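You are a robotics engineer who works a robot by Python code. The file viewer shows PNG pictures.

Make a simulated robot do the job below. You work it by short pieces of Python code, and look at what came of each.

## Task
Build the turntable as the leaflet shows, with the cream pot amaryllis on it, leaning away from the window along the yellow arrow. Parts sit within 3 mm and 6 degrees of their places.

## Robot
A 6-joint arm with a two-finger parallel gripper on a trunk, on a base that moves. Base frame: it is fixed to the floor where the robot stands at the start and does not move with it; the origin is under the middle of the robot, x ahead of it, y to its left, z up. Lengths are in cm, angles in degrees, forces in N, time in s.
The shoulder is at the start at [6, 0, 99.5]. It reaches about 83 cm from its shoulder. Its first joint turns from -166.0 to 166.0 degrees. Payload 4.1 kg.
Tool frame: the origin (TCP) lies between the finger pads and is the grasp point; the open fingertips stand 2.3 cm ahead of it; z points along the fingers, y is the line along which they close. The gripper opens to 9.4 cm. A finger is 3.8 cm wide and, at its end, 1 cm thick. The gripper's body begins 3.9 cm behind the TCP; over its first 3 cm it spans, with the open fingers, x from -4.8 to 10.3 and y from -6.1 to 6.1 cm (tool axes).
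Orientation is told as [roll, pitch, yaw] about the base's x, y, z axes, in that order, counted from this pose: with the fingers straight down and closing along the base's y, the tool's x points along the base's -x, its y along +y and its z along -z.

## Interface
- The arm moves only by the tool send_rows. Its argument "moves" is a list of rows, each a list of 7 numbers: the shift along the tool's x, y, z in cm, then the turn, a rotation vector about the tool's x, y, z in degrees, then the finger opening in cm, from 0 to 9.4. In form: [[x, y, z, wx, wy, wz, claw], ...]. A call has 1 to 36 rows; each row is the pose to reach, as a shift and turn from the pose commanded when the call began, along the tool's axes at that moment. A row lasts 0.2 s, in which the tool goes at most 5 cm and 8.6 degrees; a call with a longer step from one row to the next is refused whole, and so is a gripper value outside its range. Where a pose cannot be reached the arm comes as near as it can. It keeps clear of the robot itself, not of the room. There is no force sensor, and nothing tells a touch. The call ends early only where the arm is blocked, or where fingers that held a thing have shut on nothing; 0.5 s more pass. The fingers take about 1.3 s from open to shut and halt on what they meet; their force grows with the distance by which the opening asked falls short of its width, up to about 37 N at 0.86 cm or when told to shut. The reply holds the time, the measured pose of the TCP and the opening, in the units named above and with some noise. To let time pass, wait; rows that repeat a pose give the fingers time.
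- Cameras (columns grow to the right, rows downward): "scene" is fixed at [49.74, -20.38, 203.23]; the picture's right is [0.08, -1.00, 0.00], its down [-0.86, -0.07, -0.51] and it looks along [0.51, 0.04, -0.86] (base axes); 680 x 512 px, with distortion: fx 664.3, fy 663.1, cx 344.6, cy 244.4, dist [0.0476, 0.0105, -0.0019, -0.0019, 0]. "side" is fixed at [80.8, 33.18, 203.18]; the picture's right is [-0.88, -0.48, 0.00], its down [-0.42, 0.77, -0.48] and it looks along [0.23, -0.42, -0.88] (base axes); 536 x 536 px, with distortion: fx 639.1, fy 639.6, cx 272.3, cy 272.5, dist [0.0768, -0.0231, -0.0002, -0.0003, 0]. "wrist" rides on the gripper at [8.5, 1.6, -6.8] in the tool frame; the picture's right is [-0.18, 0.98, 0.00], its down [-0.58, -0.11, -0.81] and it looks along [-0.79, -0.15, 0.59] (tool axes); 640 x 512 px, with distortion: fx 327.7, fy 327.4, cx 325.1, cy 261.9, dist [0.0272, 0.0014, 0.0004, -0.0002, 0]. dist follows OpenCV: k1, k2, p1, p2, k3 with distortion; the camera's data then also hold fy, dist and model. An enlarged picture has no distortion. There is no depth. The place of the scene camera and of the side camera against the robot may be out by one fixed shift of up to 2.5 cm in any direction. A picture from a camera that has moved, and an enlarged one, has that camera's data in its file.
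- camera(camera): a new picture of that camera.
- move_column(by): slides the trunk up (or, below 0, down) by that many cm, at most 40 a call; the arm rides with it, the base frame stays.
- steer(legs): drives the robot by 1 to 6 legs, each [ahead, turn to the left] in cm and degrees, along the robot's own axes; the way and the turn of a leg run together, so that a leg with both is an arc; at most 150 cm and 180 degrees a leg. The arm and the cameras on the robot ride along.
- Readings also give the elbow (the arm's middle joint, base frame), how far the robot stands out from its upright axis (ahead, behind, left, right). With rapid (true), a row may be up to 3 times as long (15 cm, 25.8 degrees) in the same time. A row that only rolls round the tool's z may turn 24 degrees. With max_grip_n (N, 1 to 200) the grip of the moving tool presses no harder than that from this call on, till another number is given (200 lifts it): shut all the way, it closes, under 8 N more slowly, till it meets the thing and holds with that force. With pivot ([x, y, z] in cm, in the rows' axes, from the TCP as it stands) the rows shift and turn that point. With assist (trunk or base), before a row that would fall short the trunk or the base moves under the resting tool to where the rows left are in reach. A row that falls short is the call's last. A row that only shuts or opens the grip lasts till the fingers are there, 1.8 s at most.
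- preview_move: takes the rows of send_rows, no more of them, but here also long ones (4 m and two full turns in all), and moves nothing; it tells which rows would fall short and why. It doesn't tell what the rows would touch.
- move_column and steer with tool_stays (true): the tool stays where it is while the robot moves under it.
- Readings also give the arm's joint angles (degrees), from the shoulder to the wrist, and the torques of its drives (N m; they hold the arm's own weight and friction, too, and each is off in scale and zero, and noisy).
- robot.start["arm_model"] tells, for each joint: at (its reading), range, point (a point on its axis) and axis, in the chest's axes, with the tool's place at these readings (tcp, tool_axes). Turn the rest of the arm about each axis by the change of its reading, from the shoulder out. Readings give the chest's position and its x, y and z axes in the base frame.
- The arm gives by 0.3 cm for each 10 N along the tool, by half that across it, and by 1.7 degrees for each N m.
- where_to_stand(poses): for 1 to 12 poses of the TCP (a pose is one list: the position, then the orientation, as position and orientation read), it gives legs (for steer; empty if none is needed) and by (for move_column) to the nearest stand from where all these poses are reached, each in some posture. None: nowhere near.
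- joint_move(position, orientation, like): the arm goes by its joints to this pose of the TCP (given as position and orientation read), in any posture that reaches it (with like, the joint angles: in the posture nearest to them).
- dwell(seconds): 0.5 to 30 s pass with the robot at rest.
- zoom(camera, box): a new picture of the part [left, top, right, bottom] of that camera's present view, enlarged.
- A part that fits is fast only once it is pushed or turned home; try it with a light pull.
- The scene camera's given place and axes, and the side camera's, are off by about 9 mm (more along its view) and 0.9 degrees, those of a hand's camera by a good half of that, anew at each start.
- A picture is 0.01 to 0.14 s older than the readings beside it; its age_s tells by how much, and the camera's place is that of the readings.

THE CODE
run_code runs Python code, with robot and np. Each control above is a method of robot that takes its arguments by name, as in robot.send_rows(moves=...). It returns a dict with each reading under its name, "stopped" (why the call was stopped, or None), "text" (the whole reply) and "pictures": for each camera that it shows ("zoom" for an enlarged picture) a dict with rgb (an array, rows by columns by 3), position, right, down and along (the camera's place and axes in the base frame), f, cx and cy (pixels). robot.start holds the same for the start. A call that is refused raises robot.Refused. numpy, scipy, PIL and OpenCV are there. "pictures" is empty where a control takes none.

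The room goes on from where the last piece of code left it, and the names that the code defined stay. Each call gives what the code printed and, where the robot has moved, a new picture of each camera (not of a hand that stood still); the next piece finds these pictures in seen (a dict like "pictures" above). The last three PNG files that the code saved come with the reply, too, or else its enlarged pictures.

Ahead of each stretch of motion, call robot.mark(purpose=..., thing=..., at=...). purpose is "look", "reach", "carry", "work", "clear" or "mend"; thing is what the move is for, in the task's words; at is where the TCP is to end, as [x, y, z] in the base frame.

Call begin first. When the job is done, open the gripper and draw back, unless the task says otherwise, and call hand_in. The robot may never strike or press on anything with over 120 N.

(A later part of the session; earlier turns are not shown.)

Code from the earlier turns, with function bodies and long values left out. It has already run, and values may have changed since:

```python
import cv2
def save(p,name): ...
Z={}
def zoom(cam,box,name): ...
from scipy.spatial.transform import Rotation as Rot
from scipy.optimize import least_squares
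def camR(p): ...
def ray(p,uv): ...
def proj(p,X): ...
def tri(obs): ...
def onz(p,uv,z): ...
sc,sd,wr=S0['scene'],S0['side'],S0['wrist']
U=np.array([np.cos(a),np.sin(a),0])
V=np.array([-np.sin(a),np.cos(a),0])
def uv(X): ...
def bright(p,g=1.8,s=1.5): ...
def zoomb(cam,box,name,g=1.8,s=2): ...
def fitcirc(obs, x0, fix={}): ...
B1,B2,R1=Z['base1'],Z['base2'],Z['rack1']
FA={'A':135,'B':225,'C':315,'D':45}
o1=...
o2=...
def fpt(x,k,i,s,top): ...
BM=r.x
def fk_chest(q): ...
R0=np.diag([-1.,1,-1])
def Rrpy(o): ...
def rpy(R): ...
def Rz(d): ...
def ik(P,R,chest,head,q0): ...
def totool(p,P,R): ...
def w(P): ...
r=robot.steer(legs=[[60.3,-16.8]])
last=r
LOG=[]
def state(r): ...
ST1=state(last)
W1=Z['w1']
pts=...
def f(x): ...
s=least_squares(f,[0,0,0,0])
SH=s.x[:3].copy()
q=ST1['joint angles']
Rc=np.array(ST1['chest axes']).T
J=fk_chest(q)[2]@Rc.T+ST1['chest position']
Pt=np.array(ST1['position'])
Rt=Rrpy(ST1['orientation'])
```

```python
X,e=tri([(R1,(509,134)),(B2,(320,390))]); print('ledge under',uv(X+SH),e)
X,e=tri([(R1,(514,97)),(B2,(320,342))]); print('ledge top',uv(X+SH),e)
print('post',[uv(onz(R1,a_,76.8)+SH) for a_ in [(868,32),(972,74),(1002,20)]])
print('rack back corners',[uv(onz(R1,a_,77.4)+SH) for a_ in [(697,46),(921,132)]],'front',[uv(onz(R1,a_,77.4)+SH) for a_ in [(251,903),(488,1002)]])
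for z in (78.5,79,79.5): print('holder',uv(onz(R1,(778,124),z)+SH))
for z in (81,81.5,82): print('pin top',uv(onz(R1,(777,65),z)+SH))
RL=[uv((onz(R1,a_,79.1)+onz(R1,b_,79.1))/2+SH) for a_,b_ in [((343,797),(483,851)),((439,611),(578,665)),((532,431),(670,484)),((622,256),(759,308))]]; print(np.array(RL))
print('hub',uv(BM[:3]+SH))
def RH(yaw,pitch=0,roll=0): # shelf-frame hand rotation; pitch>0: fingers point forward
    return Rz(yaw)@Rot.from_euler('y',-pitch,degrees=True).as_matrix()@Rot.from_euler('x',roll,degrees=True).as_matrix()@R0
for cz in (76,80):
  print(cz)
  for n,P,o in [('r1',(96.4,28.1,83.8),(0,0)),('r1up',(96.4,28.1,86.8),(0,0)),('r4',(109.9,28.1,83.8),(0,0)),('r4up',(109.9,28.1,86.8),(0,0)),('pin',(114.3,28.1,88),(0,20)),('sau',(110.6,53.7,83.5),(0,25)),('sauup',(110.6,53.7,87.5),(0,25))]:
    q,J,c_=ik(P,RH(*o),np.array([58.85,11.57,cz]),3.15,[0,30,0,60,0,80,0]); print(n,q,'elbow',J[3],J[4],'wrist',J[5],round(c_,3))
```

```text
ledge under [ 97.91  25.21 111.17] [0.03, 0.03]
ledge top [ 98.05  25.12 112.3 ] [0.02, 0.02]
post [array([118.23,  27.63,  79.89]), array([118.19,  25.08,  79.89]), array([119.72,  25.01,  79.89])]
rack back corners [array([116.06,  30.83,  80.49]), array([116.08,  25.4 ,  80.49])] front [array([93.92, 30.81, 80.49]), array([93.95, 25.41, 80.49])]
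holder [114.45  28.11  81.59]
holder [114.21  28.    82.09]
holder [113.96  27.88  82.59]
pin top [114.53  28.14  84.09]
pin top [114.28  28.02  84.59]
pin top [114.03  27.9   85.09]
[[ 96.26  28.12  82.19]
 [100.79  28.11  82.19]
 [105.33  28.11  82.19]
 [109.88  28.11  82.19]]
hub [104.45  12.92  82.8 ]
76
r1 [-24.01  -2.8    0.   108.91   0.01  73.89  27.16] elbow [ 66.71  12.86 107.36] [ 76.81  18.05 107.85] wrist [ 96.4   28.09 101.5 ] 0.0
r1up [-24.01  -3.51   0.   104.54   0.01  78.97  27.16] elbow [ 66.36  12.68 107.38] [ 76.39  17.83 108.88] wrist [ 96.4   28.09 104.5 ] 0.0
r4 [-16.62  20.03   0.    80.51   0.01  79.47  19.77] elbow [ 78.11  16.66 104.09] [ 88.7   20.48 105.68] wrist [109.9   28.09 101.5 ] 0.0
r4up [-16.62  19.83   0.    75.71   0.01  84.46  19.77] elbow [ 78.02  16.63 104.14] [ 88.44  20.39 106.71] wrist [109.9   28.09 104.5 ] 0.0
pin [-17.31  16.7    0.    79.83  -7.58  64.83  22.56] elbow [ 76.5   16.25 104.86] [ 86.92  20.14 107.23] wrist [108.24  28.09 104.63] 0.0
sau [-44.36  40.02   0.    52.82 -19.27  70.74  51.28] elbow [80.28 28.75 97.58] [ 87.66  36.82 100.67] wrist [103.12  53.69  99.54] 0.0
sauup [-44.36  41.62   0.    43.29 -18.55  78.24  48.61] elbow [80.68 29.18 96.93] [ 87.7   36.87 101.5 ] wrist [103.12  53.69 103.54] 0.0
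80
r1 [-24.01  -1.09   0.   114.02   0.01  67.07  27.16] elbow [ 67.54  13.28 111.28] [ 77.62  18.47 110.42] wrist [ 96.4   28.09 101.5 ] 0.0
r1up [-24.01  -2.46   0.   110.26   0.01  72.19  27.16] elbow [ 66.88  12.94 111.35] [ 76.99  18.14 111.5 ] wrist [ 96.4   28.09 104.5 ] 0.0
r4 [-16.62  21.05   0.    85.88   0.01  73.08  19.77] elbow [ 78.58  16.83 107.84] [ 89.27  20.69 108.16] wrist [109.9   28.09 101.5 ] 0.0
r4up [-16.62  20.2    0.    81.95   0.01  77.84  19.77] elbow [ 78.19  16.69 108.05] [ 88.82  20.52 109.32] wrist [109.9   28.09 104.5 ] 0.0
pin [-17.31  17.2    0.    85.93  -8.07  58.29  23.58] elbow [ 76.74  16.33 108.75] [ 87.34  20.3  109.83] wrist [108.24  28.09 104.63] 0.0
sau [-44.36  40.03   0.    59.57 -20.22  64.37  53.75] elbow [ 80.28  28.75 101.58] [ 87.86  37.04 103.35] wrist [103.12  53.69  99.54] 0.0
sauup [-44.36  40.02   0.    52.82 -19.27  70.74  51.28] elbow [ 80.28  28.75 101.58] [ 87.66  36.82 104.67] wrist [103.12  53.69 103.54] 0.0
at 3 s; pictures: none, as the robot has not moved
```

```python
from scipy.interpolate import BSpline
RW=Rz(-19.4)   # shelf frame -> base frame
def meas(r): return RW.T@np.array(r['position']),RW.T@Rrpy(r['orientation'])
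def ypr(R):
    y,p,r_=Rot.from_matrix(R@R0.T).as_euler('ZYX',degrees=True); return np.array([y,-p,r_])
def plan(wps,speed=4.0,aspeed=7.0,nmin=2):
    # wps: control points [u,v,z,yaw,pitch,roll,open]; a quadratic B-spline from the commanded pose
    C=np.array([np.r_[CMD['P'],ypr(CMD['R']),CMD['g']]]+[np.array(x,float) for x in wps])
    n=len(C);k=min(2,n-1)
    sp=BSpline(np.r_[[0]*k,np.linspace(0,1,n-k+1),[1]*k],C,k); t=np.linspace(0,1,1000); X=sp(t); d=np.diff(X,axis=0)
    s=np.r_[0,np.cumsum(np.maximum(np.linalg.norm(d[:,:3],axis=1)/speed,np.linalg.norm(d[:,3:6],axis=1)/aspeed)+1e-9)]
    N=max(nmin,int(np.ceil(s[-1]+2)))
    v=np.minimum(1,np.minimum(np.arange(1,N+1),np.arange(N,0,-1))/3.); ss=np.cumsum(v)/v.sum()*s[-1]
    return sp(np.interp(ss,s,t))
def torows(X):
    return [[float(a_) for a_ in np.r_[CMD['R'].T@(x[:3]-CMD['P']),Rot.from_matrix(CMD['R'].T@RH(*x[3:6])).as_rotvec(degrees=True),np.clip(x[6],0,9.4)]] for x in X]
def report(r):
    P,R=meas(r); print('t',r['time'],'stopped',r['stopped'],'meas',P,ypr(R),'cmd',CMD['P'],ypr(CMD['R']),'open',r['opening'],'\n q',r['joint angles'],'tau',r['joint torques'],'chest',uv(r['chest position']))
def send(X,**kw):
    global last
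    r=robot.send_rows(moves=torows(X),**kw); x=X[-1]
    CMD.update(P=np.array(x[:3]),R=RH(*x[3:6]),g=float(x[6])); last=r
    LOG.append(dict(cmd=np.array(x),st=state(r),t=r['time'])); report(r)
    if r['stopped']: print(r['text']); raise RuntimeError('stopped')
    return r
def go(wps,speed=4.0,aspeed=7.0,nmin=2,**kw): return send(plan(wps,speed,aspeed,nmin),**kw)
def grip(g,**kw): return send([np.r_[CMD['P'],ypr(CMD['R']),g]],**kw)
def mark(purpose,thing,P): robot.mark(purpose=purpose,thing=thing,at=[round(float(x),2) for x in w(P[:3])])
mark('reach','first roller',(88.1,-17,83.5))
r=robot.move_column(by=-25); last=r; print(r['text'])
P,R=meas(r); print(P,ypr(R))
```

```text
time: 6.9
position: [77.6, -45.12, 83.34]
orientation: [0.0, 0.0, -16.4]
opening: 9.4
joint angles: [54.2, 0.0, 0.0, 103.8, 0.0, 76.2, -54.2]
joint torques: [0.06, -8.41, 0.62, -7.59, 0.04, -0.04, 0.0]
elbow: [66.52, -13.81, 105.56]
trunk travel left (down, up): [-17.5, 41.5]
robot x, y, heading: [59.09, -8.61, -16.2]
stands out: [32.9, 26.3, 26.8, 36.3]
chest position: [59.39, -8.48, 74.52]
chest axes: [[0.96, -0.2799, 0.0], [0.2799, 0.96, 0.0], [0.0, 0.0, 1.0]]
[ 88.18 -16.78  83.34] [ 3. -0.  0.]
at 7 s; pictures: scene, wrist, side
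```

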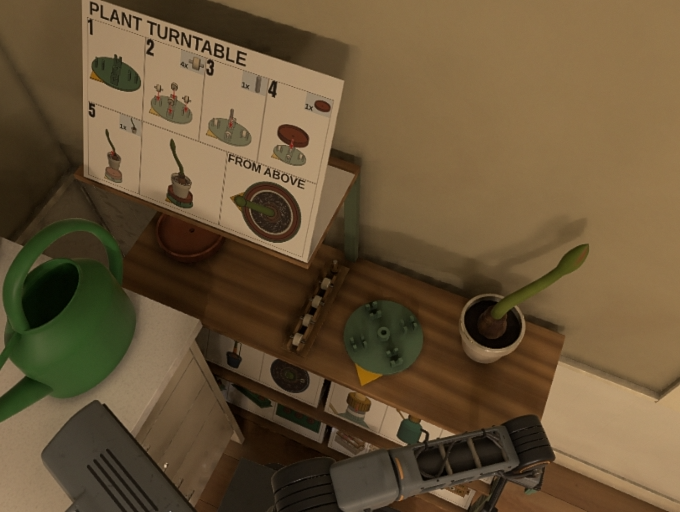

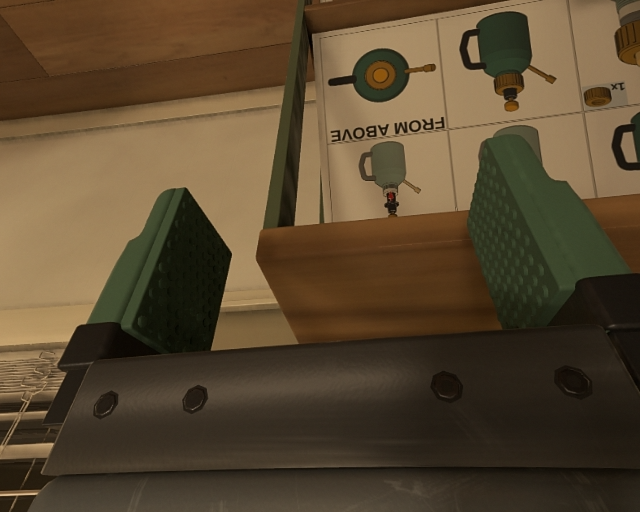

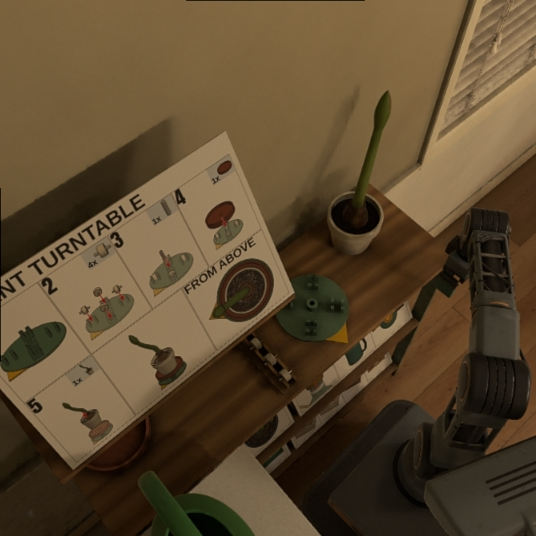

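```python
CMD=dict(P=np.array([88.15,-16.87,83.45]),R=RH(3.05),g=9.4)
def wpic(name,g=1.6,box=[0,0,640,512],s=2):
    p=zoomb('wrist',box,name,g,s); p['cmd']=(CMD['P'].copy(),CMD['R'].copy()); p['st']=state(last); return p
wpic('w2')
wps=[[92,0,87.2,1,0,0,6],[96.26,28.11,87.2,0,0,0,5.0]]
print(robot.preview_move(moves=torows(plan(wps)))['text'])
mark('reach','first roller',wps[-1])
go(wps)
wpic('w3')
p=zoomb('scene',[240,270,360,380],'h3sc',2,1.5)
p=zoomb('side',[230,320,350,440],'h3sd',2.5,1.5)
```

```text
every row is in reach
t 10.1 stopped None meas [96.32 28.3  87.15] [ 0.2 -0.2  0. ] cmd [96.26 28.11 87.2 ] [ 0. -0.  0.] open 5.04 
 q [-24.0, -3.8, 0.0, 101.5, 0.0, 82.5, 27.0] tau [0.53, -8.26, 0.23, -7.72, 0.14, 0.01, -0.03] chest [58.83 11.73 74.52]
at 10 s; pictures: scene, wrist, side, w3.png, h3sc.png, h3sd.png
```

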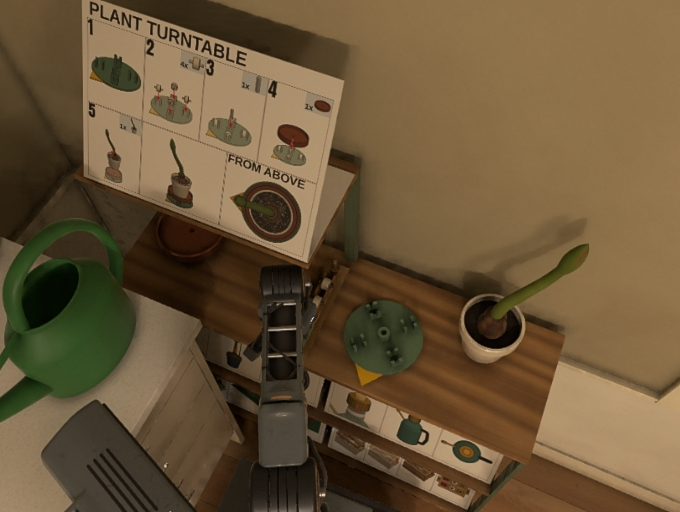

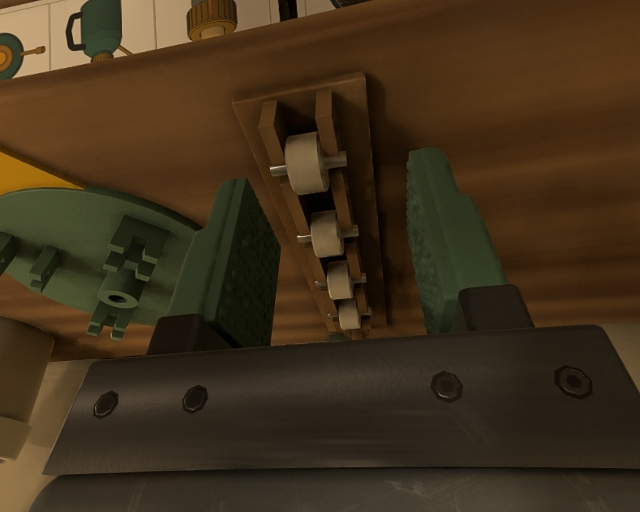

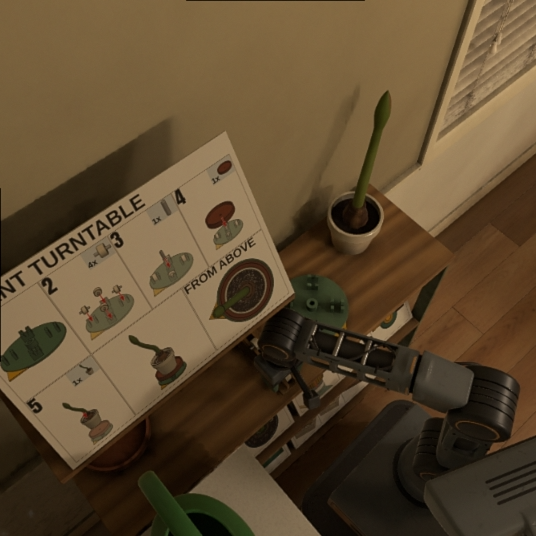

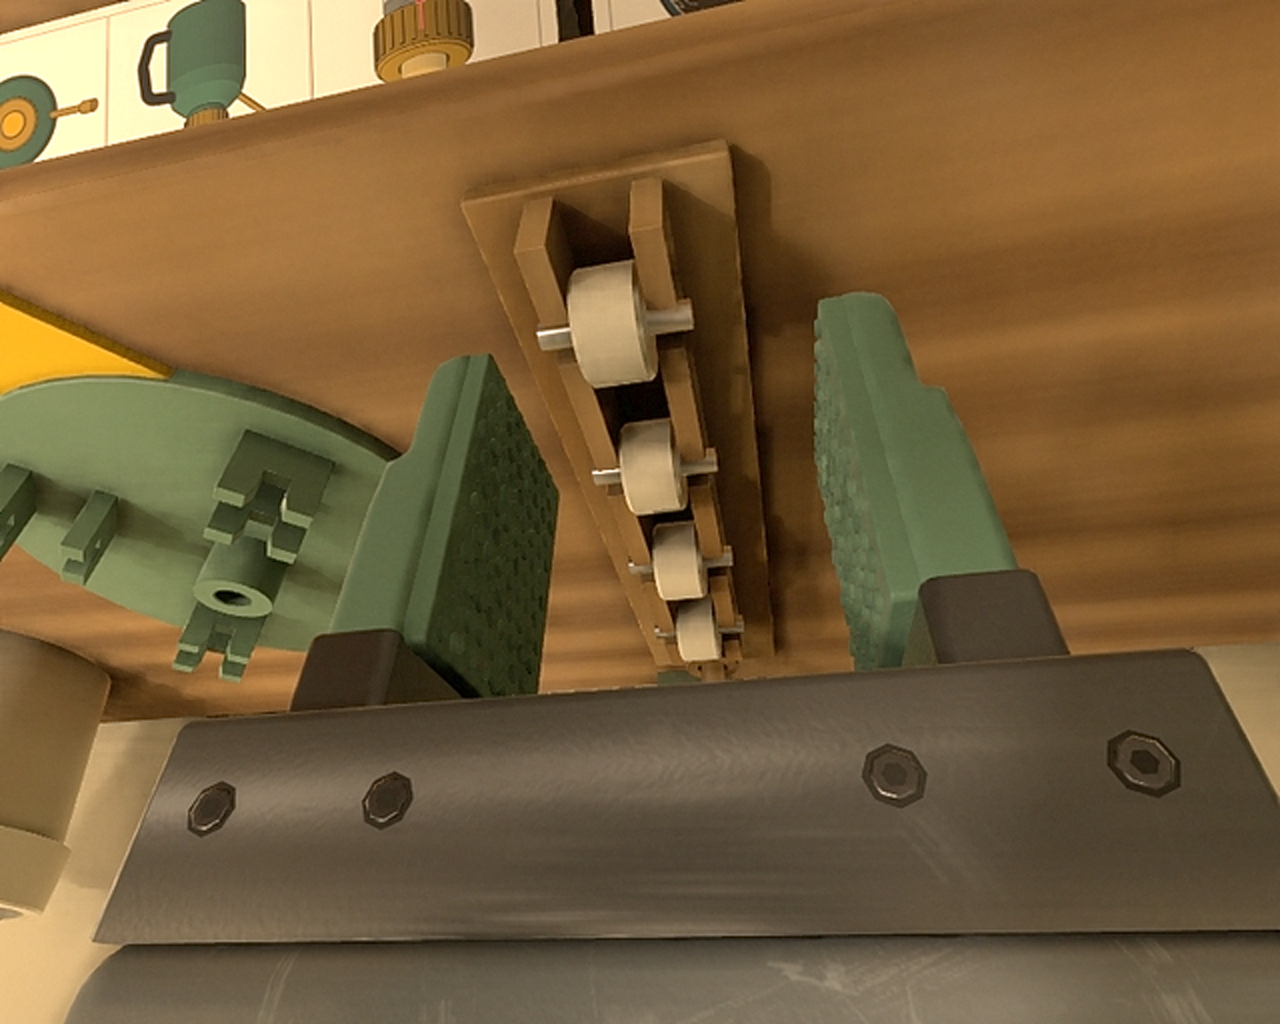

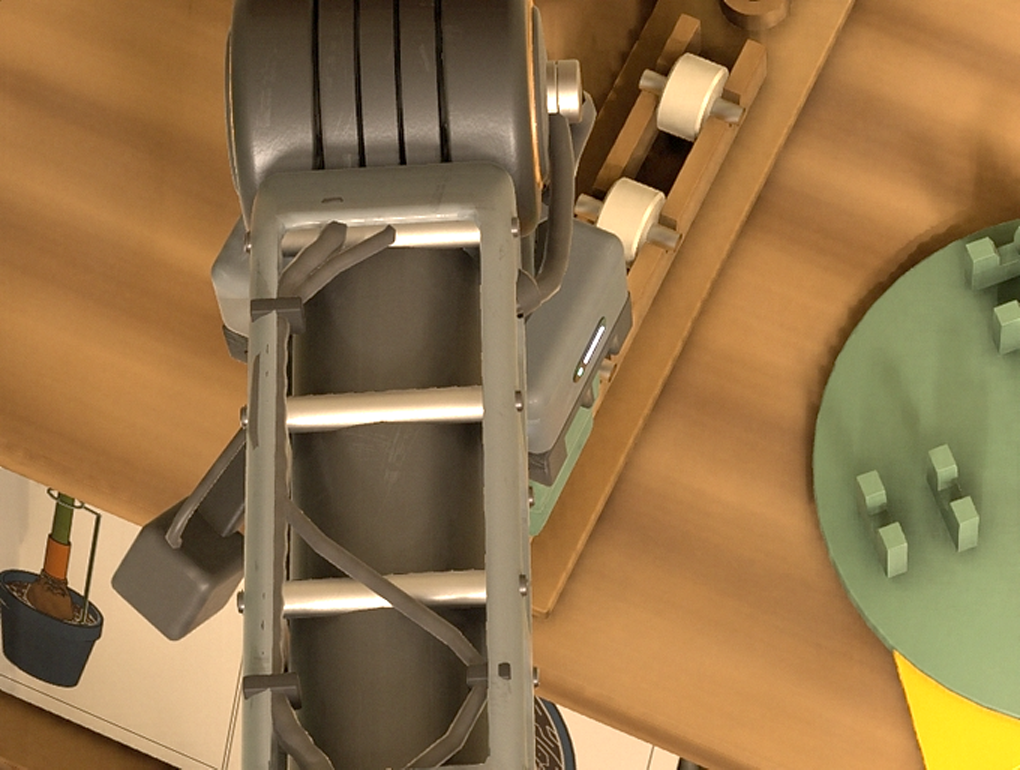

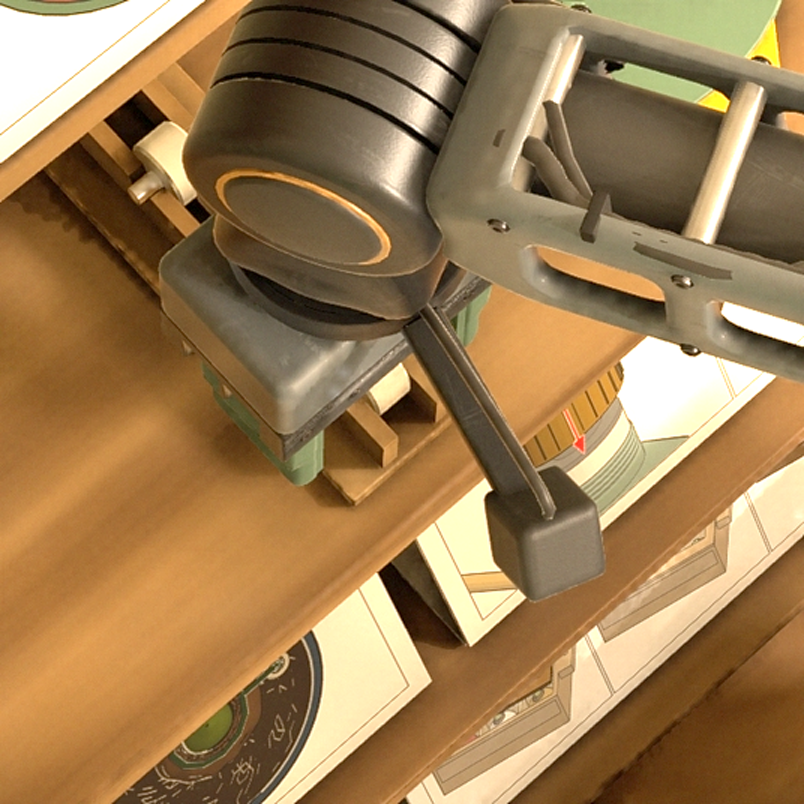

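```python
def toshelf(p):
    q=dict(p)
    for k in('position','right','down','along'): q[k]=RW.T@p[k]
    return q
def ortho(R): u_,_,vt=np.linalg.svd(R); return u_@vt
RC0=ortho(np.array([[-0.183,0.983,0],[-0.58,-0.108,-0.807],[-0.793,-0.148,0.59]]).T); PC0=np.array([8.5,1.6,-6.8])
# parameters: name -> (prior, sigma)
PR={}
def addp(n,v,s): v=np.atleast_1d(np.array(v,float)); PR[n]=(v,np.ones_like(v)*s)
addp('wc_t',[0,0,0],.4); addp('wc_r',[0,0,0],.6); addp('wf',[0],.005)
addp('sh',[-.45,1.58,3.09],2)
for c_ in('scene','side'): addp(c_+'_t',[0,0,0],.8); addp(c_+'_r',[0,0,0],.7)
addp('base',[104.45,12.92,82.8,0],3); addp('fork',[4.1,4.7,6.3,6.9,1.2,2.15],.2); addp('hubz',[-.3],.5)
addp('rack',[96.26,28.11,82.2,0],3); addp('rk',[4.55,1.6,.25,-1.7,-2.35,19.8,2.7,-2.2,.82,1.4],.3)
addp('tipn',[1.8,0.05,2.27],[.08,.1,.05]); addp('tipf',[-1.85,0.05,2.27],[.08,.1,.05]); addp('root',[1.9,0.05,-2.6],[.08,.1,1]); addp('step',[1.8,1.4,.2],[.15,1,1]); addp('rooto',[1.8,1.5,-2.5],[.15,1,1])
def locpt(b,x,y,z): return np.r_[b[:2],b[2]]+Rz(b[3])@np.array([x,y,z])
def mpt(Q,k):
    if k[0]=='f':
        _,n,i,s,top=k; F=Q['fork']; return locpt(Q['base'],*(Rz(FA[n])@np.array([F[i-1],s*F[4],0 if top else -F[5]])))
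    if k[0]=='hub': return locpt(Q['base'],0,0,Q['hubz'][0])
    K=Q['rk']
    if k[0]=='ax': return locpt(Q['rack'],K[0]*(k[1]-1),k[2]*K[1],0)
    if k[0]=='plate': return locpt(Q['rack'],K[4] if k[1]==0 else K[5],k[2]*K[6],K[3])
    if k[0]=='rail': return locpt(Q['rack'],K[7],k[2]*K[8+k[1]],K[2] if k[3] else K[3])
    if k[0]=='free': return Q[k[1]]
OBS={}; FOBS={}
def campose(Q,name,p=None):
    p=Z[name] if p is None else p; q=dict(f=p['f'],cx=p['cx'],cy=p['cy'],rgb=p['rgb'])
    if p['cam']=='wrist':
        P,R=p['cmd']; key='v_'+p.get('view',name)
        if key in Q: d=Q[key]; P=P+d[:3]; R=Rot.from_rotvec(d[3:],degrees=True).as_matrix()@R
        Rc=R@Rot.from_rotvec(Q['wc_r'],degrees=True).as_matrix()@RC0; pc=P+R@(PC0+Q['wc_t']); q['f']=p['f']*(1+Q['wf'][0])
    else:
        Rc=Rot.from_rotvec(Q[p['cam']+'_r'],degrees=True).as_matrix()@RW.T@camR(p); pc=RW.T@p['position']+Q['sh']+Q[p['cam']+'_t']
    q.update(position=pc,right=Rc[:,0],down=Rc[:,1],along=Rc[:,2]); return q
def toolcam(Q,name):
    p=dict(Z[name]); p['cmd']=(np.zeros(3),np.eye(3)); p['view']='none'; return campose(Q,name,p)
def resid(Q,detail=False):
    out={}
    for name,ob in OBS.items():
        out[name]=(proj(campose(Q,name),[mpt(Q,k) for k,_ in ob])-np.array([x for _,x in ob]))
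    for name,(g,ob) in FOBS.items():
        out['F'+name]=proj(toolcam(Q,name),[(Q[k][0],s*(g/2+Q[k][1]),Q[k][2]) for k,s,_ in ob])-np.array([x for *_,x in ob])
    return out if detail else np.concatenate([x.ravel() for x in out.values()])/1.5
def BA():
    global Q
    for name in OBS:
        key='v_'+Z[name].get('view',name)
        if Z[name]['cam']=='wrist' and key not in PR: addp(key,[0]*6,[.06]*3+[.15]*3)
    ks=list(PR); x0=np.concatenate([PR[k][0] for k in ks]); sg=np.concatenate([PR[k][1] for k in ks]); ix=np.cumsum([0]+[len(PR[k][0]) for k in ks])
    un=lambda y:{k:(x0+y*sg)[ix[i]:ix[i+1]] for i,k in enumerate(ks)}
    s=least_squares(lambda y:np.r_[resid(un(y)),y],np.zeros(len(x0)),loss='soft_l1',f_scale=2); Q=un(s.x)
    for k in ks: print(k,Q[k],end='; ')
    print(); print({k:(round(float(np.sqrt(np.mean(v**2))),1),round(float(np.abs(v).max()),1)) for k,v in resid(Q,True).items()})
Z['rack_sd']['cam']='side'
Z['w1']['cmd']=(np.array([88.15,-16.87,108.45]),RH(3.05))
addp('shBR',[119.9,-20.9,79.9],2); addp('arR',[97,10,80.2],2); addp('arL',[97,16,80.2],2)
OBS['base1']=[(('f',)+o[:4],o[4:]) for o in o1]+[(('hub',),(671,452)),(('free','arR'),(661,958)),(('free','arL'),(325,819))]
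OBS['base2']=[(('f',)+o[:4],o[4:]) for o in o2]+[(('hub',),(525.5,454)),(('free','arR'),(923,688)),(('free','arL'),(685,887))]
OBS['rack1']=[(('ax',1,1),(343,797)),(('ax',1,-1),(483,851)),(('ax',2,1),(439,611)),(('ax',2,-1),(578,665)),(('ax',3,1),(532,431)),(('ax',3,-1),(670,484)),(('ax',4,1),(622,256)),(('ax',4,-1),(759,308)),
 (('plate',0,1),(251,903)),(('plate',0,-1),(488,1000)),(('plate',1,1),(697,46)),(('plate',1,-1),(921,132)),(('rail',1,1,1),(305,884)),(('rail',0,1,1),(329,893)),(('rail',0,-1,1),(402,925)),(('rail',1,-1,1),(429,935))]
OBS['rack_sd']=[(('ax',1,1),(292,418)),(('ax',1,-1),(365,360)),(('ax',2,1),(205,323)),(('ax',2,-1),(276,267)),(('ax',3,1),(119,232)),(('ax',3,-1),(190,177)),(('plate',0,1),(315,503)),(('plate',0,-1),(430,403)),(('rail',1,1,1),(341,458)),(('rail',0,1,1),(354,447)),(('rail',0,-1,1),(388,416)),(('rail',1,-1,1),(401,406))]
OBS['pot2']=[(('free','shBR'),(707,101))]
Z['pot_sc']['cam']='scene'; OBS['pot_sc']=[(('free','shBR'),(488,386))]
OBS['w1']=[(('hub',),(1209,468)),(('free','shBR'),(173,832)),(('free','arR'),(1204,188))]
OBS['w3']=[(('ax',1,1),(690,316)),(('ax',1,-1),(540,339)),(('ax',2,1),(716,464)),(('ax',2,-1),(594,478)),(('ax',3,1),(732,560)),(('ax',3,-1),(630,570)),(('ax',4,1),(743,626)),(('ax',4,-1),(655,634)),
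 (('plate',0,1),(729,151)),(('plate',0,-1),(461,202)),(('rail',1,1,1),(662,225)),(('rail',0,1,1),(629,231)),(('rail',0,-1,1),(545,245)),(('rail',1,-1,1),(513,251)),(('rail',1,1,0),(662,177)),(('rail',0,1,0),(632,182)),(('rail',0,-1,0),(553,197)),(('rail',1,-1,0),(524,202)),(('hub',),(233,597)),(('free','arL'),(168,378)),
 (('f','A',4,1,0),(247,430)),(('f','A',4,-1,0),(334,462)),(('f','A',4,1,1),(217,486)),(('f','A',4,-1,1),(311,517))]
FOBS['w0full']=(9.4,[('tipn',-1,(366,374)),('tipn',1,(975,276)),('tipf',-1,(460,507)),('root',-1,(250,664)),('root',1,(1121,581)),('step',-1,(255,483)),('step',1,(1130,363)),('rooto',-1,(174,647)),('rooto',1,(1258,546))])
FOBS['w3']=(5.02,[('tipn',-1,(490,354)),('tipn',1,(820,301)),('tipf',-1,(559,493)),('root',-1,(414,648)),('root',1,(897,602)),('step',-1,(388,463)),('step',1,(944,388)),('rooto',-1,(330,632)),('rooto',1,(1018,570))])
BA()
```

```text
wc_t [-0.25 -0.24  0.35]; wc_r [0.25 0.54 0.66]; wf [0.]; sh [-0.3   0.29  1.62]; scene_t [-0.08 -0.31 -0.19]; scene_r [ 0.48 -0.13 -0.29]; side_t [ 0.1   0.1  -0.04]; side_r [-0.08 -0.07 -0.14]; base [104.34  11.94  82.69  -0.38]; fork [4.03 4.6  6.19 6.76 1.18 2.05]; hubz [-0.34]; rack [96.29 27.02 82.22 -0.3 ]; rk [ 4.5   1.59  0.17 -1.59 -2.3  19.59  2.67 -2.09  0.8   1.38]; tipn [1.82 0.14 2.27]; tipf [-1.85  0.09  2.27]; root [ 1.88  0.15 -2.99]; step [1.8  1.38 0.1 ]; rooto [ 1.8   1.45 -2.66]; shBR [119.33 -21.57  79.74]; arR [96.92  9.04 80.28]; arL [96.92 14.95 80.4 ]; v_w1 [-0.01 -0.01  0.   -0.01 -0.01  0.  ]; v_w3 [ 0.01  0.01 -0.   -0.01  0.04  0.04]; 
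{'base1': (1.3, 2.8), 'base2': (0.7, 1.6), 'rack1': (1.0, 2.7), 'rack_sd': (0.9, 1.7), 'pot2': (0.1, 0.1), 'pot_sc': (0.5, 0.5), 'w1': (1.1, 1.9), 'w3': (0.8, 2.0), 'Fw0full': (2.2, 8.0), 'Fw3': (1.3, 3.5)}
at 10 s; pictures: none, as the robot has not moved
```

```python
T=[96.29,27.02,83.75,-.3,0,0,5.0]
mark('reach','first roller',T)
go([[96.29,27.02,86.4,-.3,0,0,5.0],T],speed=2)
wpic('w4')
def overlay(name,keys=None,extra=[],out=None):
    c=campose(Q,name); im=Z[name]['rgb'].copy()
    if keys is None: keys=[('f',n,i,s,1) for n in 'ABCD' for i in (1,2,3,4) for s in(1,-1)]+[('hub',)]+[('ax',i,s) for i in (1,2,3,4) for s in (1,-1)]+[('plate',i,s) for i in(0,1) for s in (1,-1)]+[('rail',i,s,1) for i in(0,1) for s in (1,-1)]
    for X in [mpt(Q,k) for k in keys]+list(extra):
        if (np.array(X)-c['position'])@c['along']>1:
            x,y=proj(c,X)[0]
            if abs(x)<5000 and abs(y)<5000: cv2.circle(im,(int(x*16),int(y*16)),28,(255,0,0),-1,cv2.LINE_AA,4)
    save(im,(out or name)+'.png')
overlay('w4')
```

```text
t 11.4 stopped None meas [96.22 27.28 83.81] [-0.4 -0.1  0.1] cmd [96.29 27.02 83.75] [-0.3 -0.   0. ] open 5.04 
 q [-22.5, -4.3, 0.0, 107.9, 0.1, 76.5, 26.0] tau [0.28, -8.3, 0.18, -7.47, 0.07, 0.04, -0.04] chest [58.83 11.73 74.52]
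at 11 s; pictures: scene, wrist, side, w4.png
```

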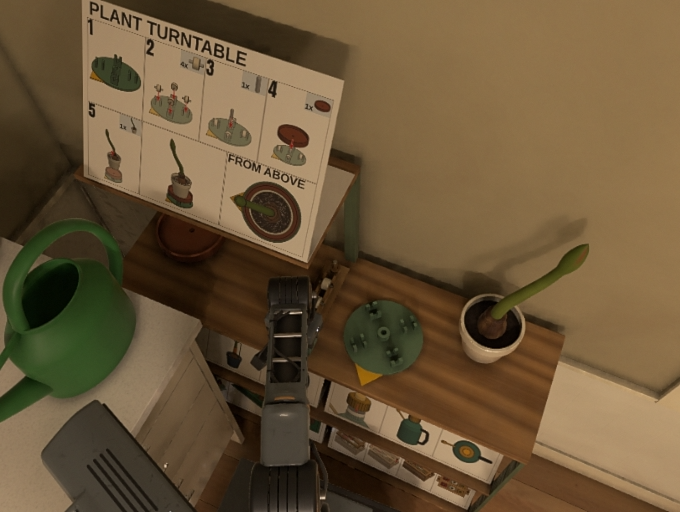

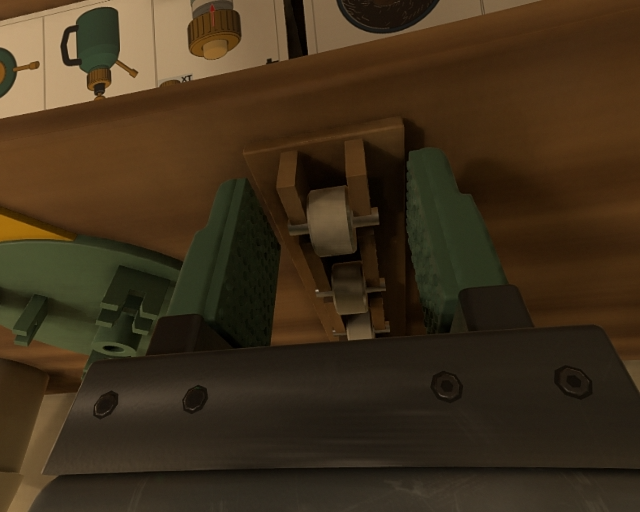

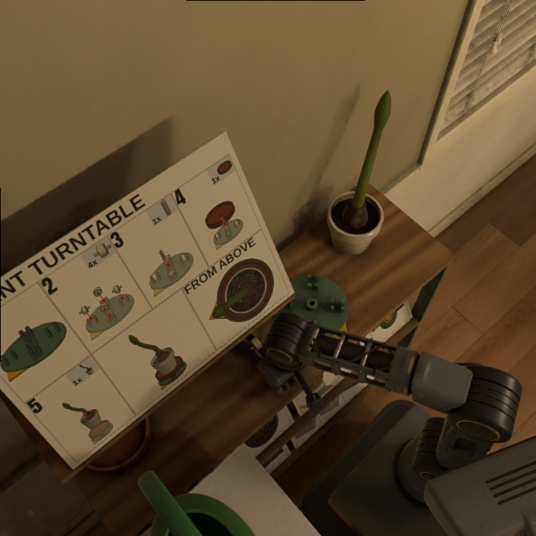

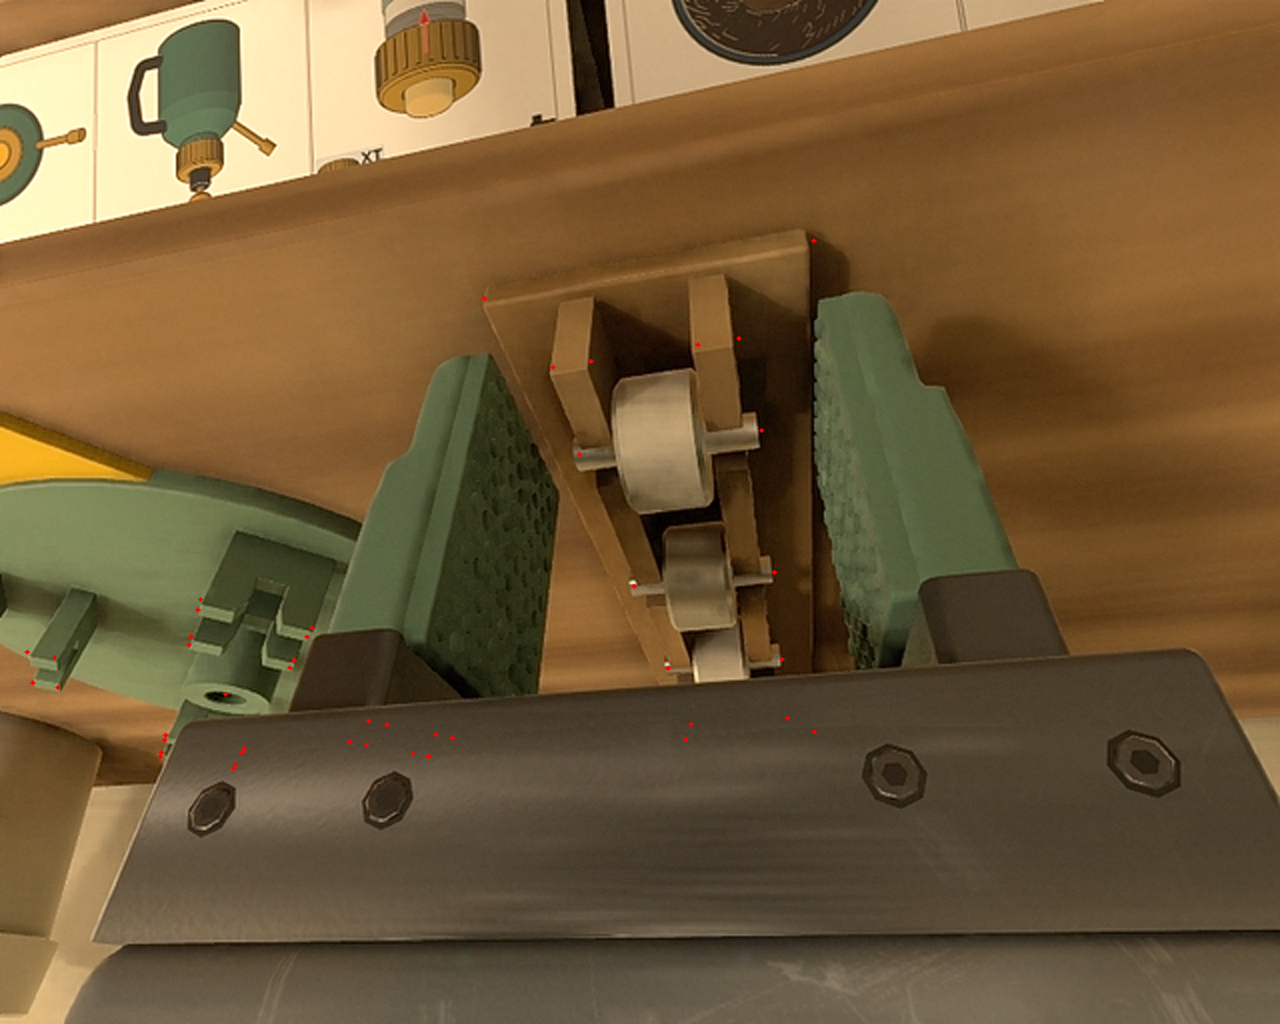

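```python
OBS['w4']=[(('ax',1,1),(757,431)),(('ax',1,-1),(577,460)),(('ax',2,1),(772,574)),(('ax',2,-1),(631,589)),(('plate',0,1),(808,245)),(('plate',0,-1),(483,304)),(('rail',1,1,1),(735,345)),(('rail',0,1,1),(695,352)),(('rail',0,-1,1),(587,369)),(('rail',1,-1,1),(550,375)),(('rail',1,1,0),(724,274)),(('rail',0,1,0),(689,280)),(('rail',0,-1,0),(594,296)),(('rail',1,-1,0),(561,302)),(('hub',),(224,697)),(('free','arL'),(145,480)),(('f','A',4,1,0),(237,532)),(('f','A',4,-1,0),(337,561))]
r=grip(0,max_grip_n=20)
assert 2.7<r['opening']<3.5
wpic('w5')
def forkpose(n,z,g=0):
    c=locpt(Q['base'],*(Rz(FA[n])@np.array([Q['fork'][:4].mean(),0,0]))); return [c[0],c[1],z,Q['base'][3]+(45 if n in 'AC' else -45),0,0,g]
T=forkpose('A',86.2)
mark('carry','first roller',T)
P=CMD['P']
go([[P[0],P[1],86.2,-.3,0,0,0],[P[0],P[1],87.0,-.3,0,0,0],[T[0]-.3,T[1]+1,87.0,T[3]-3,0,0,0],T],speed=3)
wpic('w6'); overlay('w6')
```

```text
t 12.9 stopped None meas [96.22 27.3  83.8 ] [-0.4 -0.1  0. ] cmd [96.29 27.02 83.75] [-0.3 -0.   0. ] open 3.06 
 q [-22.6, -4.3, 0.0, 107.9, 0.1, 76.5, 26.1] tau [-0.04, -7.71, 0.24, -7.79, 0.05, 0.02, 0.0] chest [58.83 11.73 74.52]
t 15.4 stopped None meas [100.52  15.83  86.42] [44.6 -0.   0.2] cmd [100.55  15.78  86.2 ] [44.62 -0.    0.  ] open 3.06 
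 q [-2.7, -2.7, 0.0, 101.9, 0.2, 81.0, -38.8] tau [-0.29, -8.05, 0.44, -7.66, -0.06, 0.03, 0.03] chest [58.83 11.73 74.52]
at 15 s; pictures: scene, wrist, side, w5.png, w6.png
```

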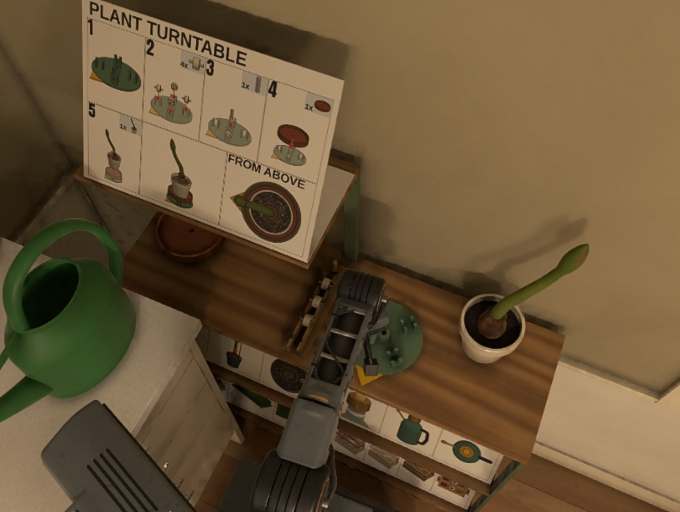

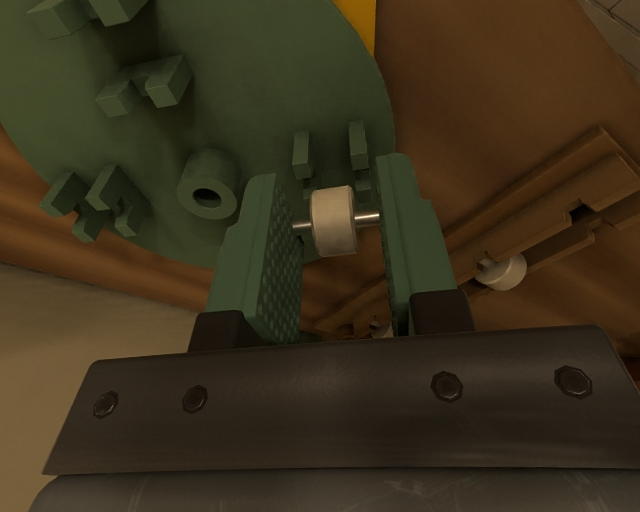

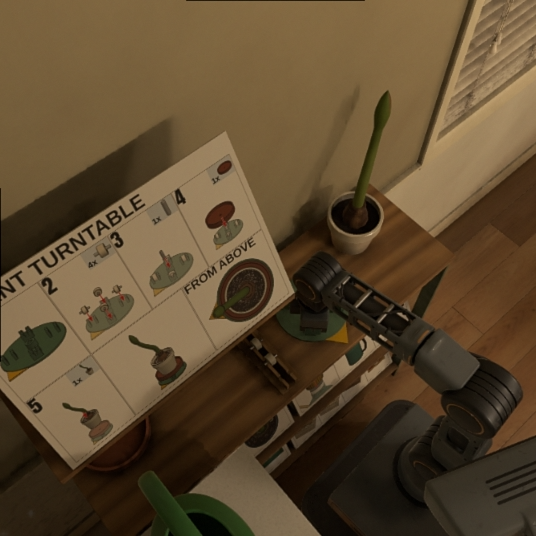

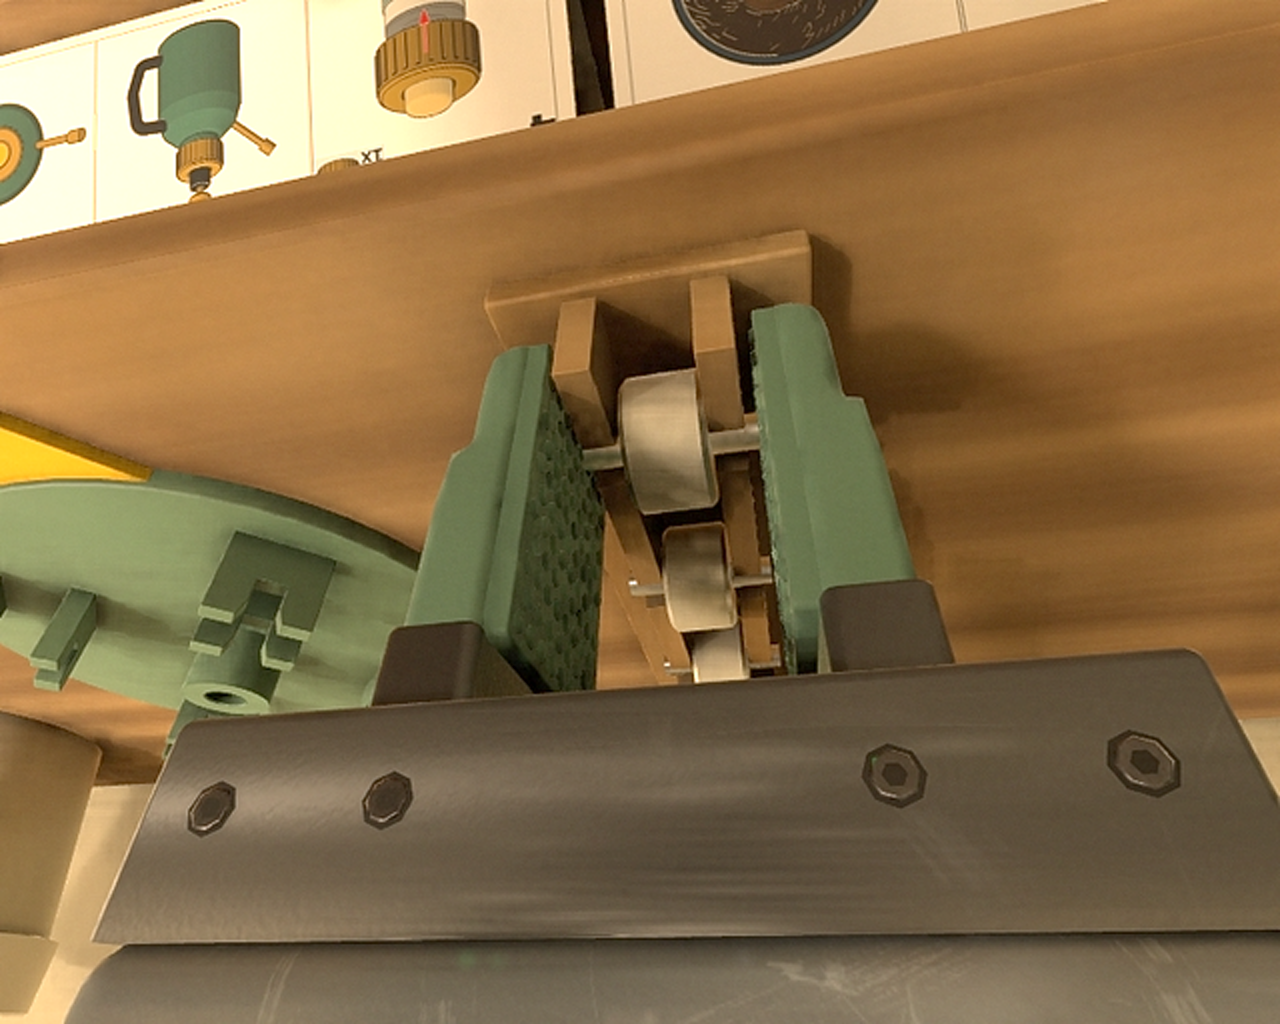

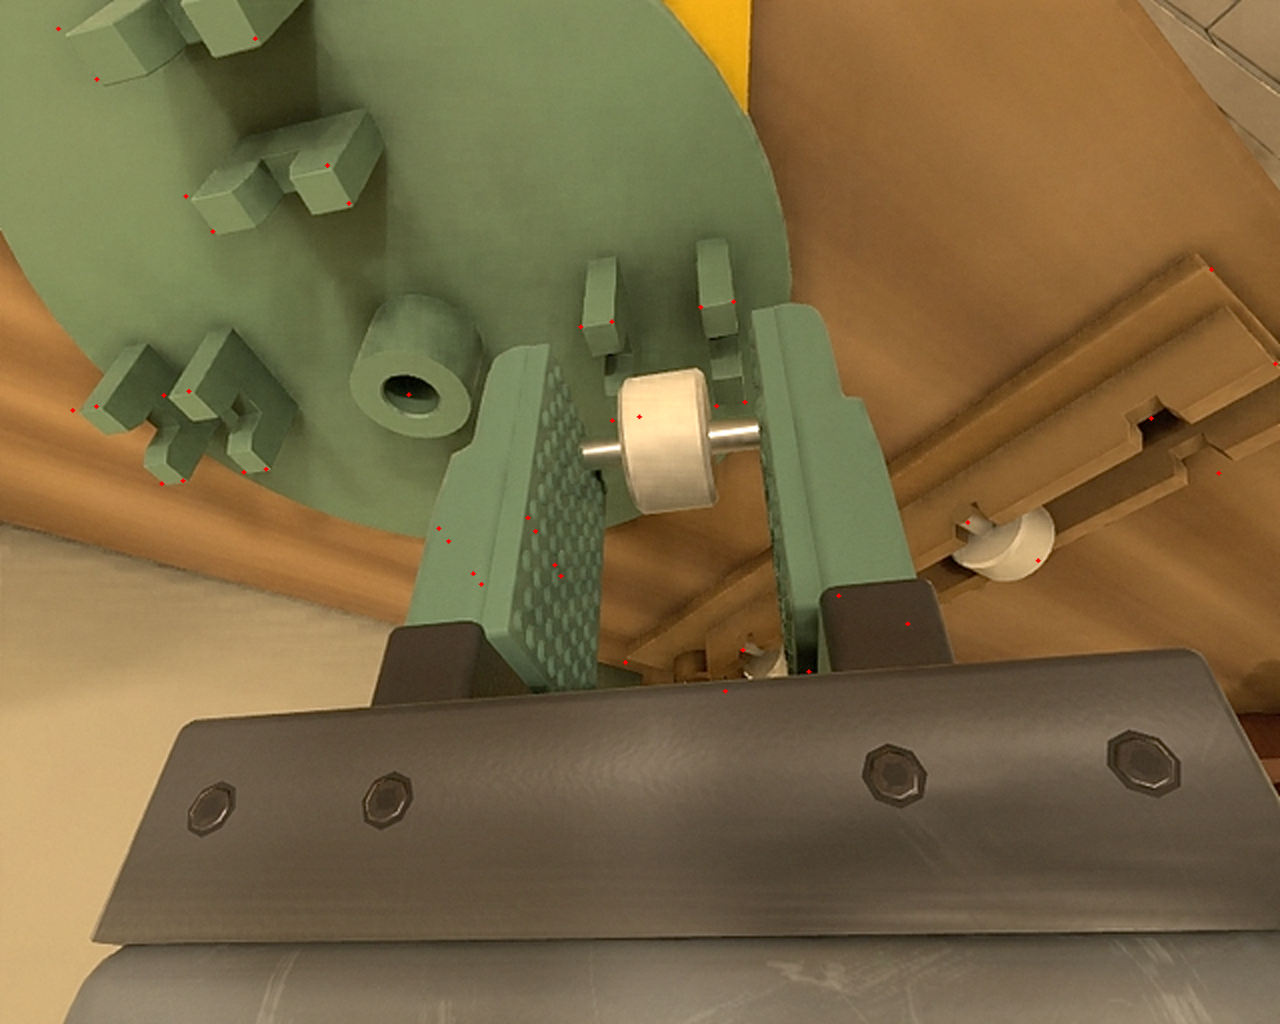

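```python
OBS['w6']=[(('f',)+o[:4],o[4:]) for o in [('A',1,1,1,583,327),('A',2,1,1,616,322),('A',3,1,1,703,307),('A',4,1,1,736,302),('A',1,1,0,589,261),('A',2,1,0,615,256),('A',3,1,0,696,243),('A',4,1,0,725,238),('B',1,-1,1,352,207),('B',2,-1,1,331,168),('B',1,1,1,219,234),('B',2,1,1,191,199),('B',3,-1,1,260,43),('B',3,1,1,105,85),('B',4,1,1,66,35),('C',4,-1,1,82,412),('C',3,-1,1,105,408),('C',2,-1,1,171,397),('C',1,-1,1,196,393)]]+[(('hub',),(411,395)),(('plate',0,-1),(1212,268))]
FOBS['w6']=(3.06,[('tipn',-1,(550,345)),('tipn',1,(752,311)),('step',-1,(451,455)),('step',1,(862,397)),('rooto',-1,(406,626)),('rooto',1,(915,579))])
FOBS['w0full']=(9.4,[x for x in FOBS['w0full'][1] if x[2]!=(1258,546)])
BA()
tc=toolcam(Q,'w6')
def onplane(c,uv_,n,d):
    o,r_=ray(c,uv_); n=np.array(n,float); return o+r_*(d-o@n)/(r_@n)
print('axle in tool',onplane(tc,(584,456),(0,0,1),1.55),onplane(tc,(762,434),(0,0,1),1.55))
d=Q['v_w4']; print('roller in tool at grasp',(Rot.from_rotvec(d[3:],degrees=True).as_matrix()@Z['w4']['cmd'][1]).T@(Q['rack'][:3]-Z['w4']['cmd'][0]-d[:3]))
c=campose(Q,'w4'); n=Rz(135+Q['base'][3])@[1,0,0]; dd=n@mpt(Q,('f','A',4,1,1))
print('slot bottom',[onplane(c,a_,n,dd) for a_ in [(258,577),(290,586)]])
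c=campose(Q,'base2'); print('slot bottom side',[onplane(c,a_,n,dd) for a_ in [(491,814),(531,817)]])
print(forkpose('A',86.2),CMD['P'])
p=wpic('w6z',2,[270,100,410,270],1.5)
```

```text
wc_t [-0.27 -0.25  0.39]; wc_r [0.24 0.54 0.66]; wf [0.]; sh [-0.18  0.27  1.42]; scene_t [-0.   -0.26 -0.16]; scene_r [ 0.44 -0.11 -0.18]; side_t [ 0.05  0.06 -0.08]; side_r [-0.12 -0.05 -0.02]; base [104.38  11.97  82.66  -0.25]; fork [4.02 4.6  6.18 6.75 1.18 2.05]; hubz [-0.34]; rack [96.31 27.   82.19 -0.19]; rk [ 4.49  1.59  0.2  -1.58 -2.3  19.56  2.66 -2.09  0.8   1.37]; tipn [1.84 0.11 2.26]; tipf [-1.83  0.08  2.28]; root [ 1.89  0.14 -2.96]; step [1.84 1.35 0.09]; rooto [ 1.83  1.39 -2.65]; shBR [119.46 -21.53  79.63]; arR [96.97  9.05 80.27]; arL [96.96 14.95 80.38]; v_w1 [ 0.02 -0.   -0.01  0.01 -0.05 -0.  ]; v_w3 [ 0.03 -0.   -0.02 -0.03  0.07  0.14]; v_w4 [-0.07  0.05 -0.02  0.15  0.03 -0.03]; v_w6 [ 0.01 -0.04  0.05 -0.04 -0.06 -0.19]; 
{'base1': (1.3, 3.0), 'base2': (0.7, 1.8), 'rack1': (1.0, 3.0), 'rack_sd': (0.9, 1.8), 'pot2': (0.1, 0.1), 'pot_sc': (1.0, 1.2), 'w1': (1.0, 1.7), 'w3': (0.8, 2.0), 'w4': (1.0, 3.2), 'w6': (1.0, 2.6), 'Fw0full': (2.5, 8.9), 'Fw3': (1.5, 4.1), 'Fw6': (1.2, 2.7)}
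axle in tool [-0.06 -1.52  1.55] [-0.1   1.59  1.55]
roller in tool at grasp [-0.09 -0.07  1.54]
slot bottom [array([99.39, 16.53, 81.65]), array([99.9 , 17.03, 81.66])]
slot bottom side [array([99.88, 17.01, 81.75]), array([99.38, 16.52, 81.72])]
[np.float64(100.5912234030582), np.float64(15.794060244330174), 86.2, np.float64(44.74845754841924), 0, 0, 0] [100.55  15.78  86.2 ]
at 15 s; pictures: w6z.png
```

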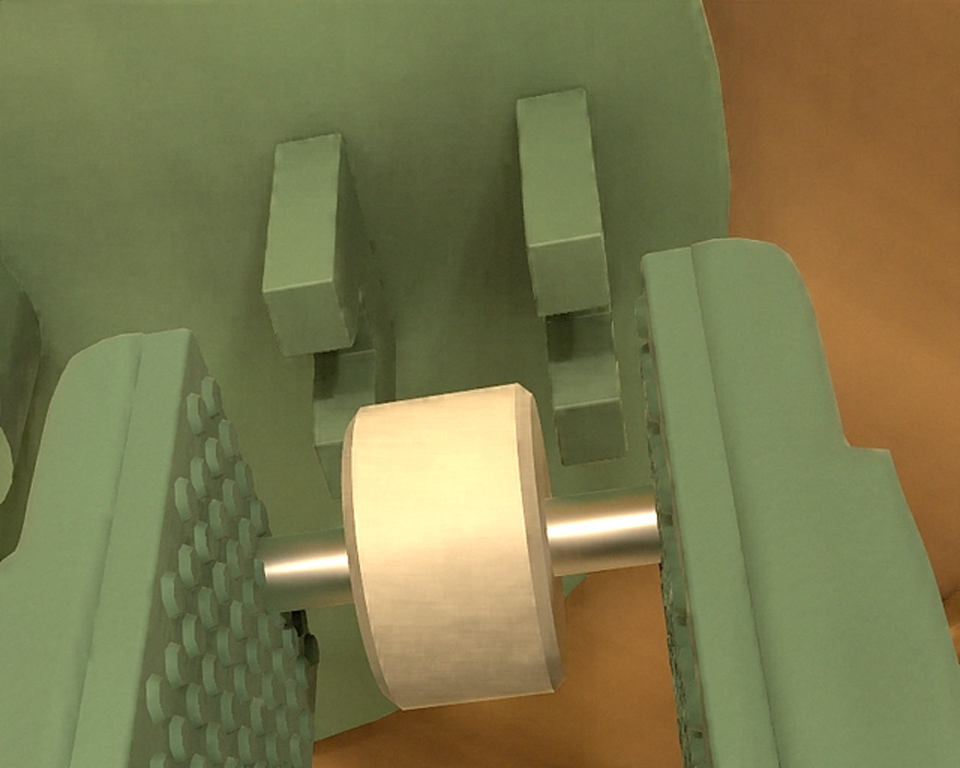

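```python
tc=toolcam(Q,'w6z'); e=np.array([onplane(tc,a_,(0,0,1),1.55) for a_ in [(359,407),(517,383),(404,709),(553,691)]])
def midray(c,a_,b_):
    o,d1=ray(c,a_);_,d2=ray(c,b_); d=d1+d2; return o+d*(1.5-o[2])/d[2]
eL,eR=midray(tc,(359,407),(404,709)),midray(tc,(517,383),(553,691)); print(eL,eR)
off=np.array([-.08,(eL[1]+eR[1])/2,0])
T=np.array(forkpose('A',83.5)); T[:3]-=RH(T[3])@off+np.r_[Q['v_w6'][:2],0]; T[3]+=.1; print(T)
mark('carry','first roller',T)
H=T.copy();H[2]=85.2
go([H,T],speed=1.0)
wpic('w7'); overlay('w7'); p=wpic('w7z',2,[270,130,410,300],1.5)
```

```text
[ 0.04 -0.57  1.5 ] [0.04 0.62 1.5 ]
[100.54  15.76  83.5   44.85   0.     0.     0.  ]
t 16.7 stopped None meas [100.46  15.74  83.69] [45.  -0.   0.2] cmd [100.54  15.76  83.5 ] [44.85 -0.    0.  ] open 3.06 
 q [-2.7, -2.3, 0.0, 105.9, 0.2, 76.6, -39.3] tau [0.07, -5.72, 0.34, -6.46, -0.08, -0.29, 0.04] chest [58.8  11.73 74.54]
at 17 s; pictures: scene, wrist, side, w7.png, w7z.png
```

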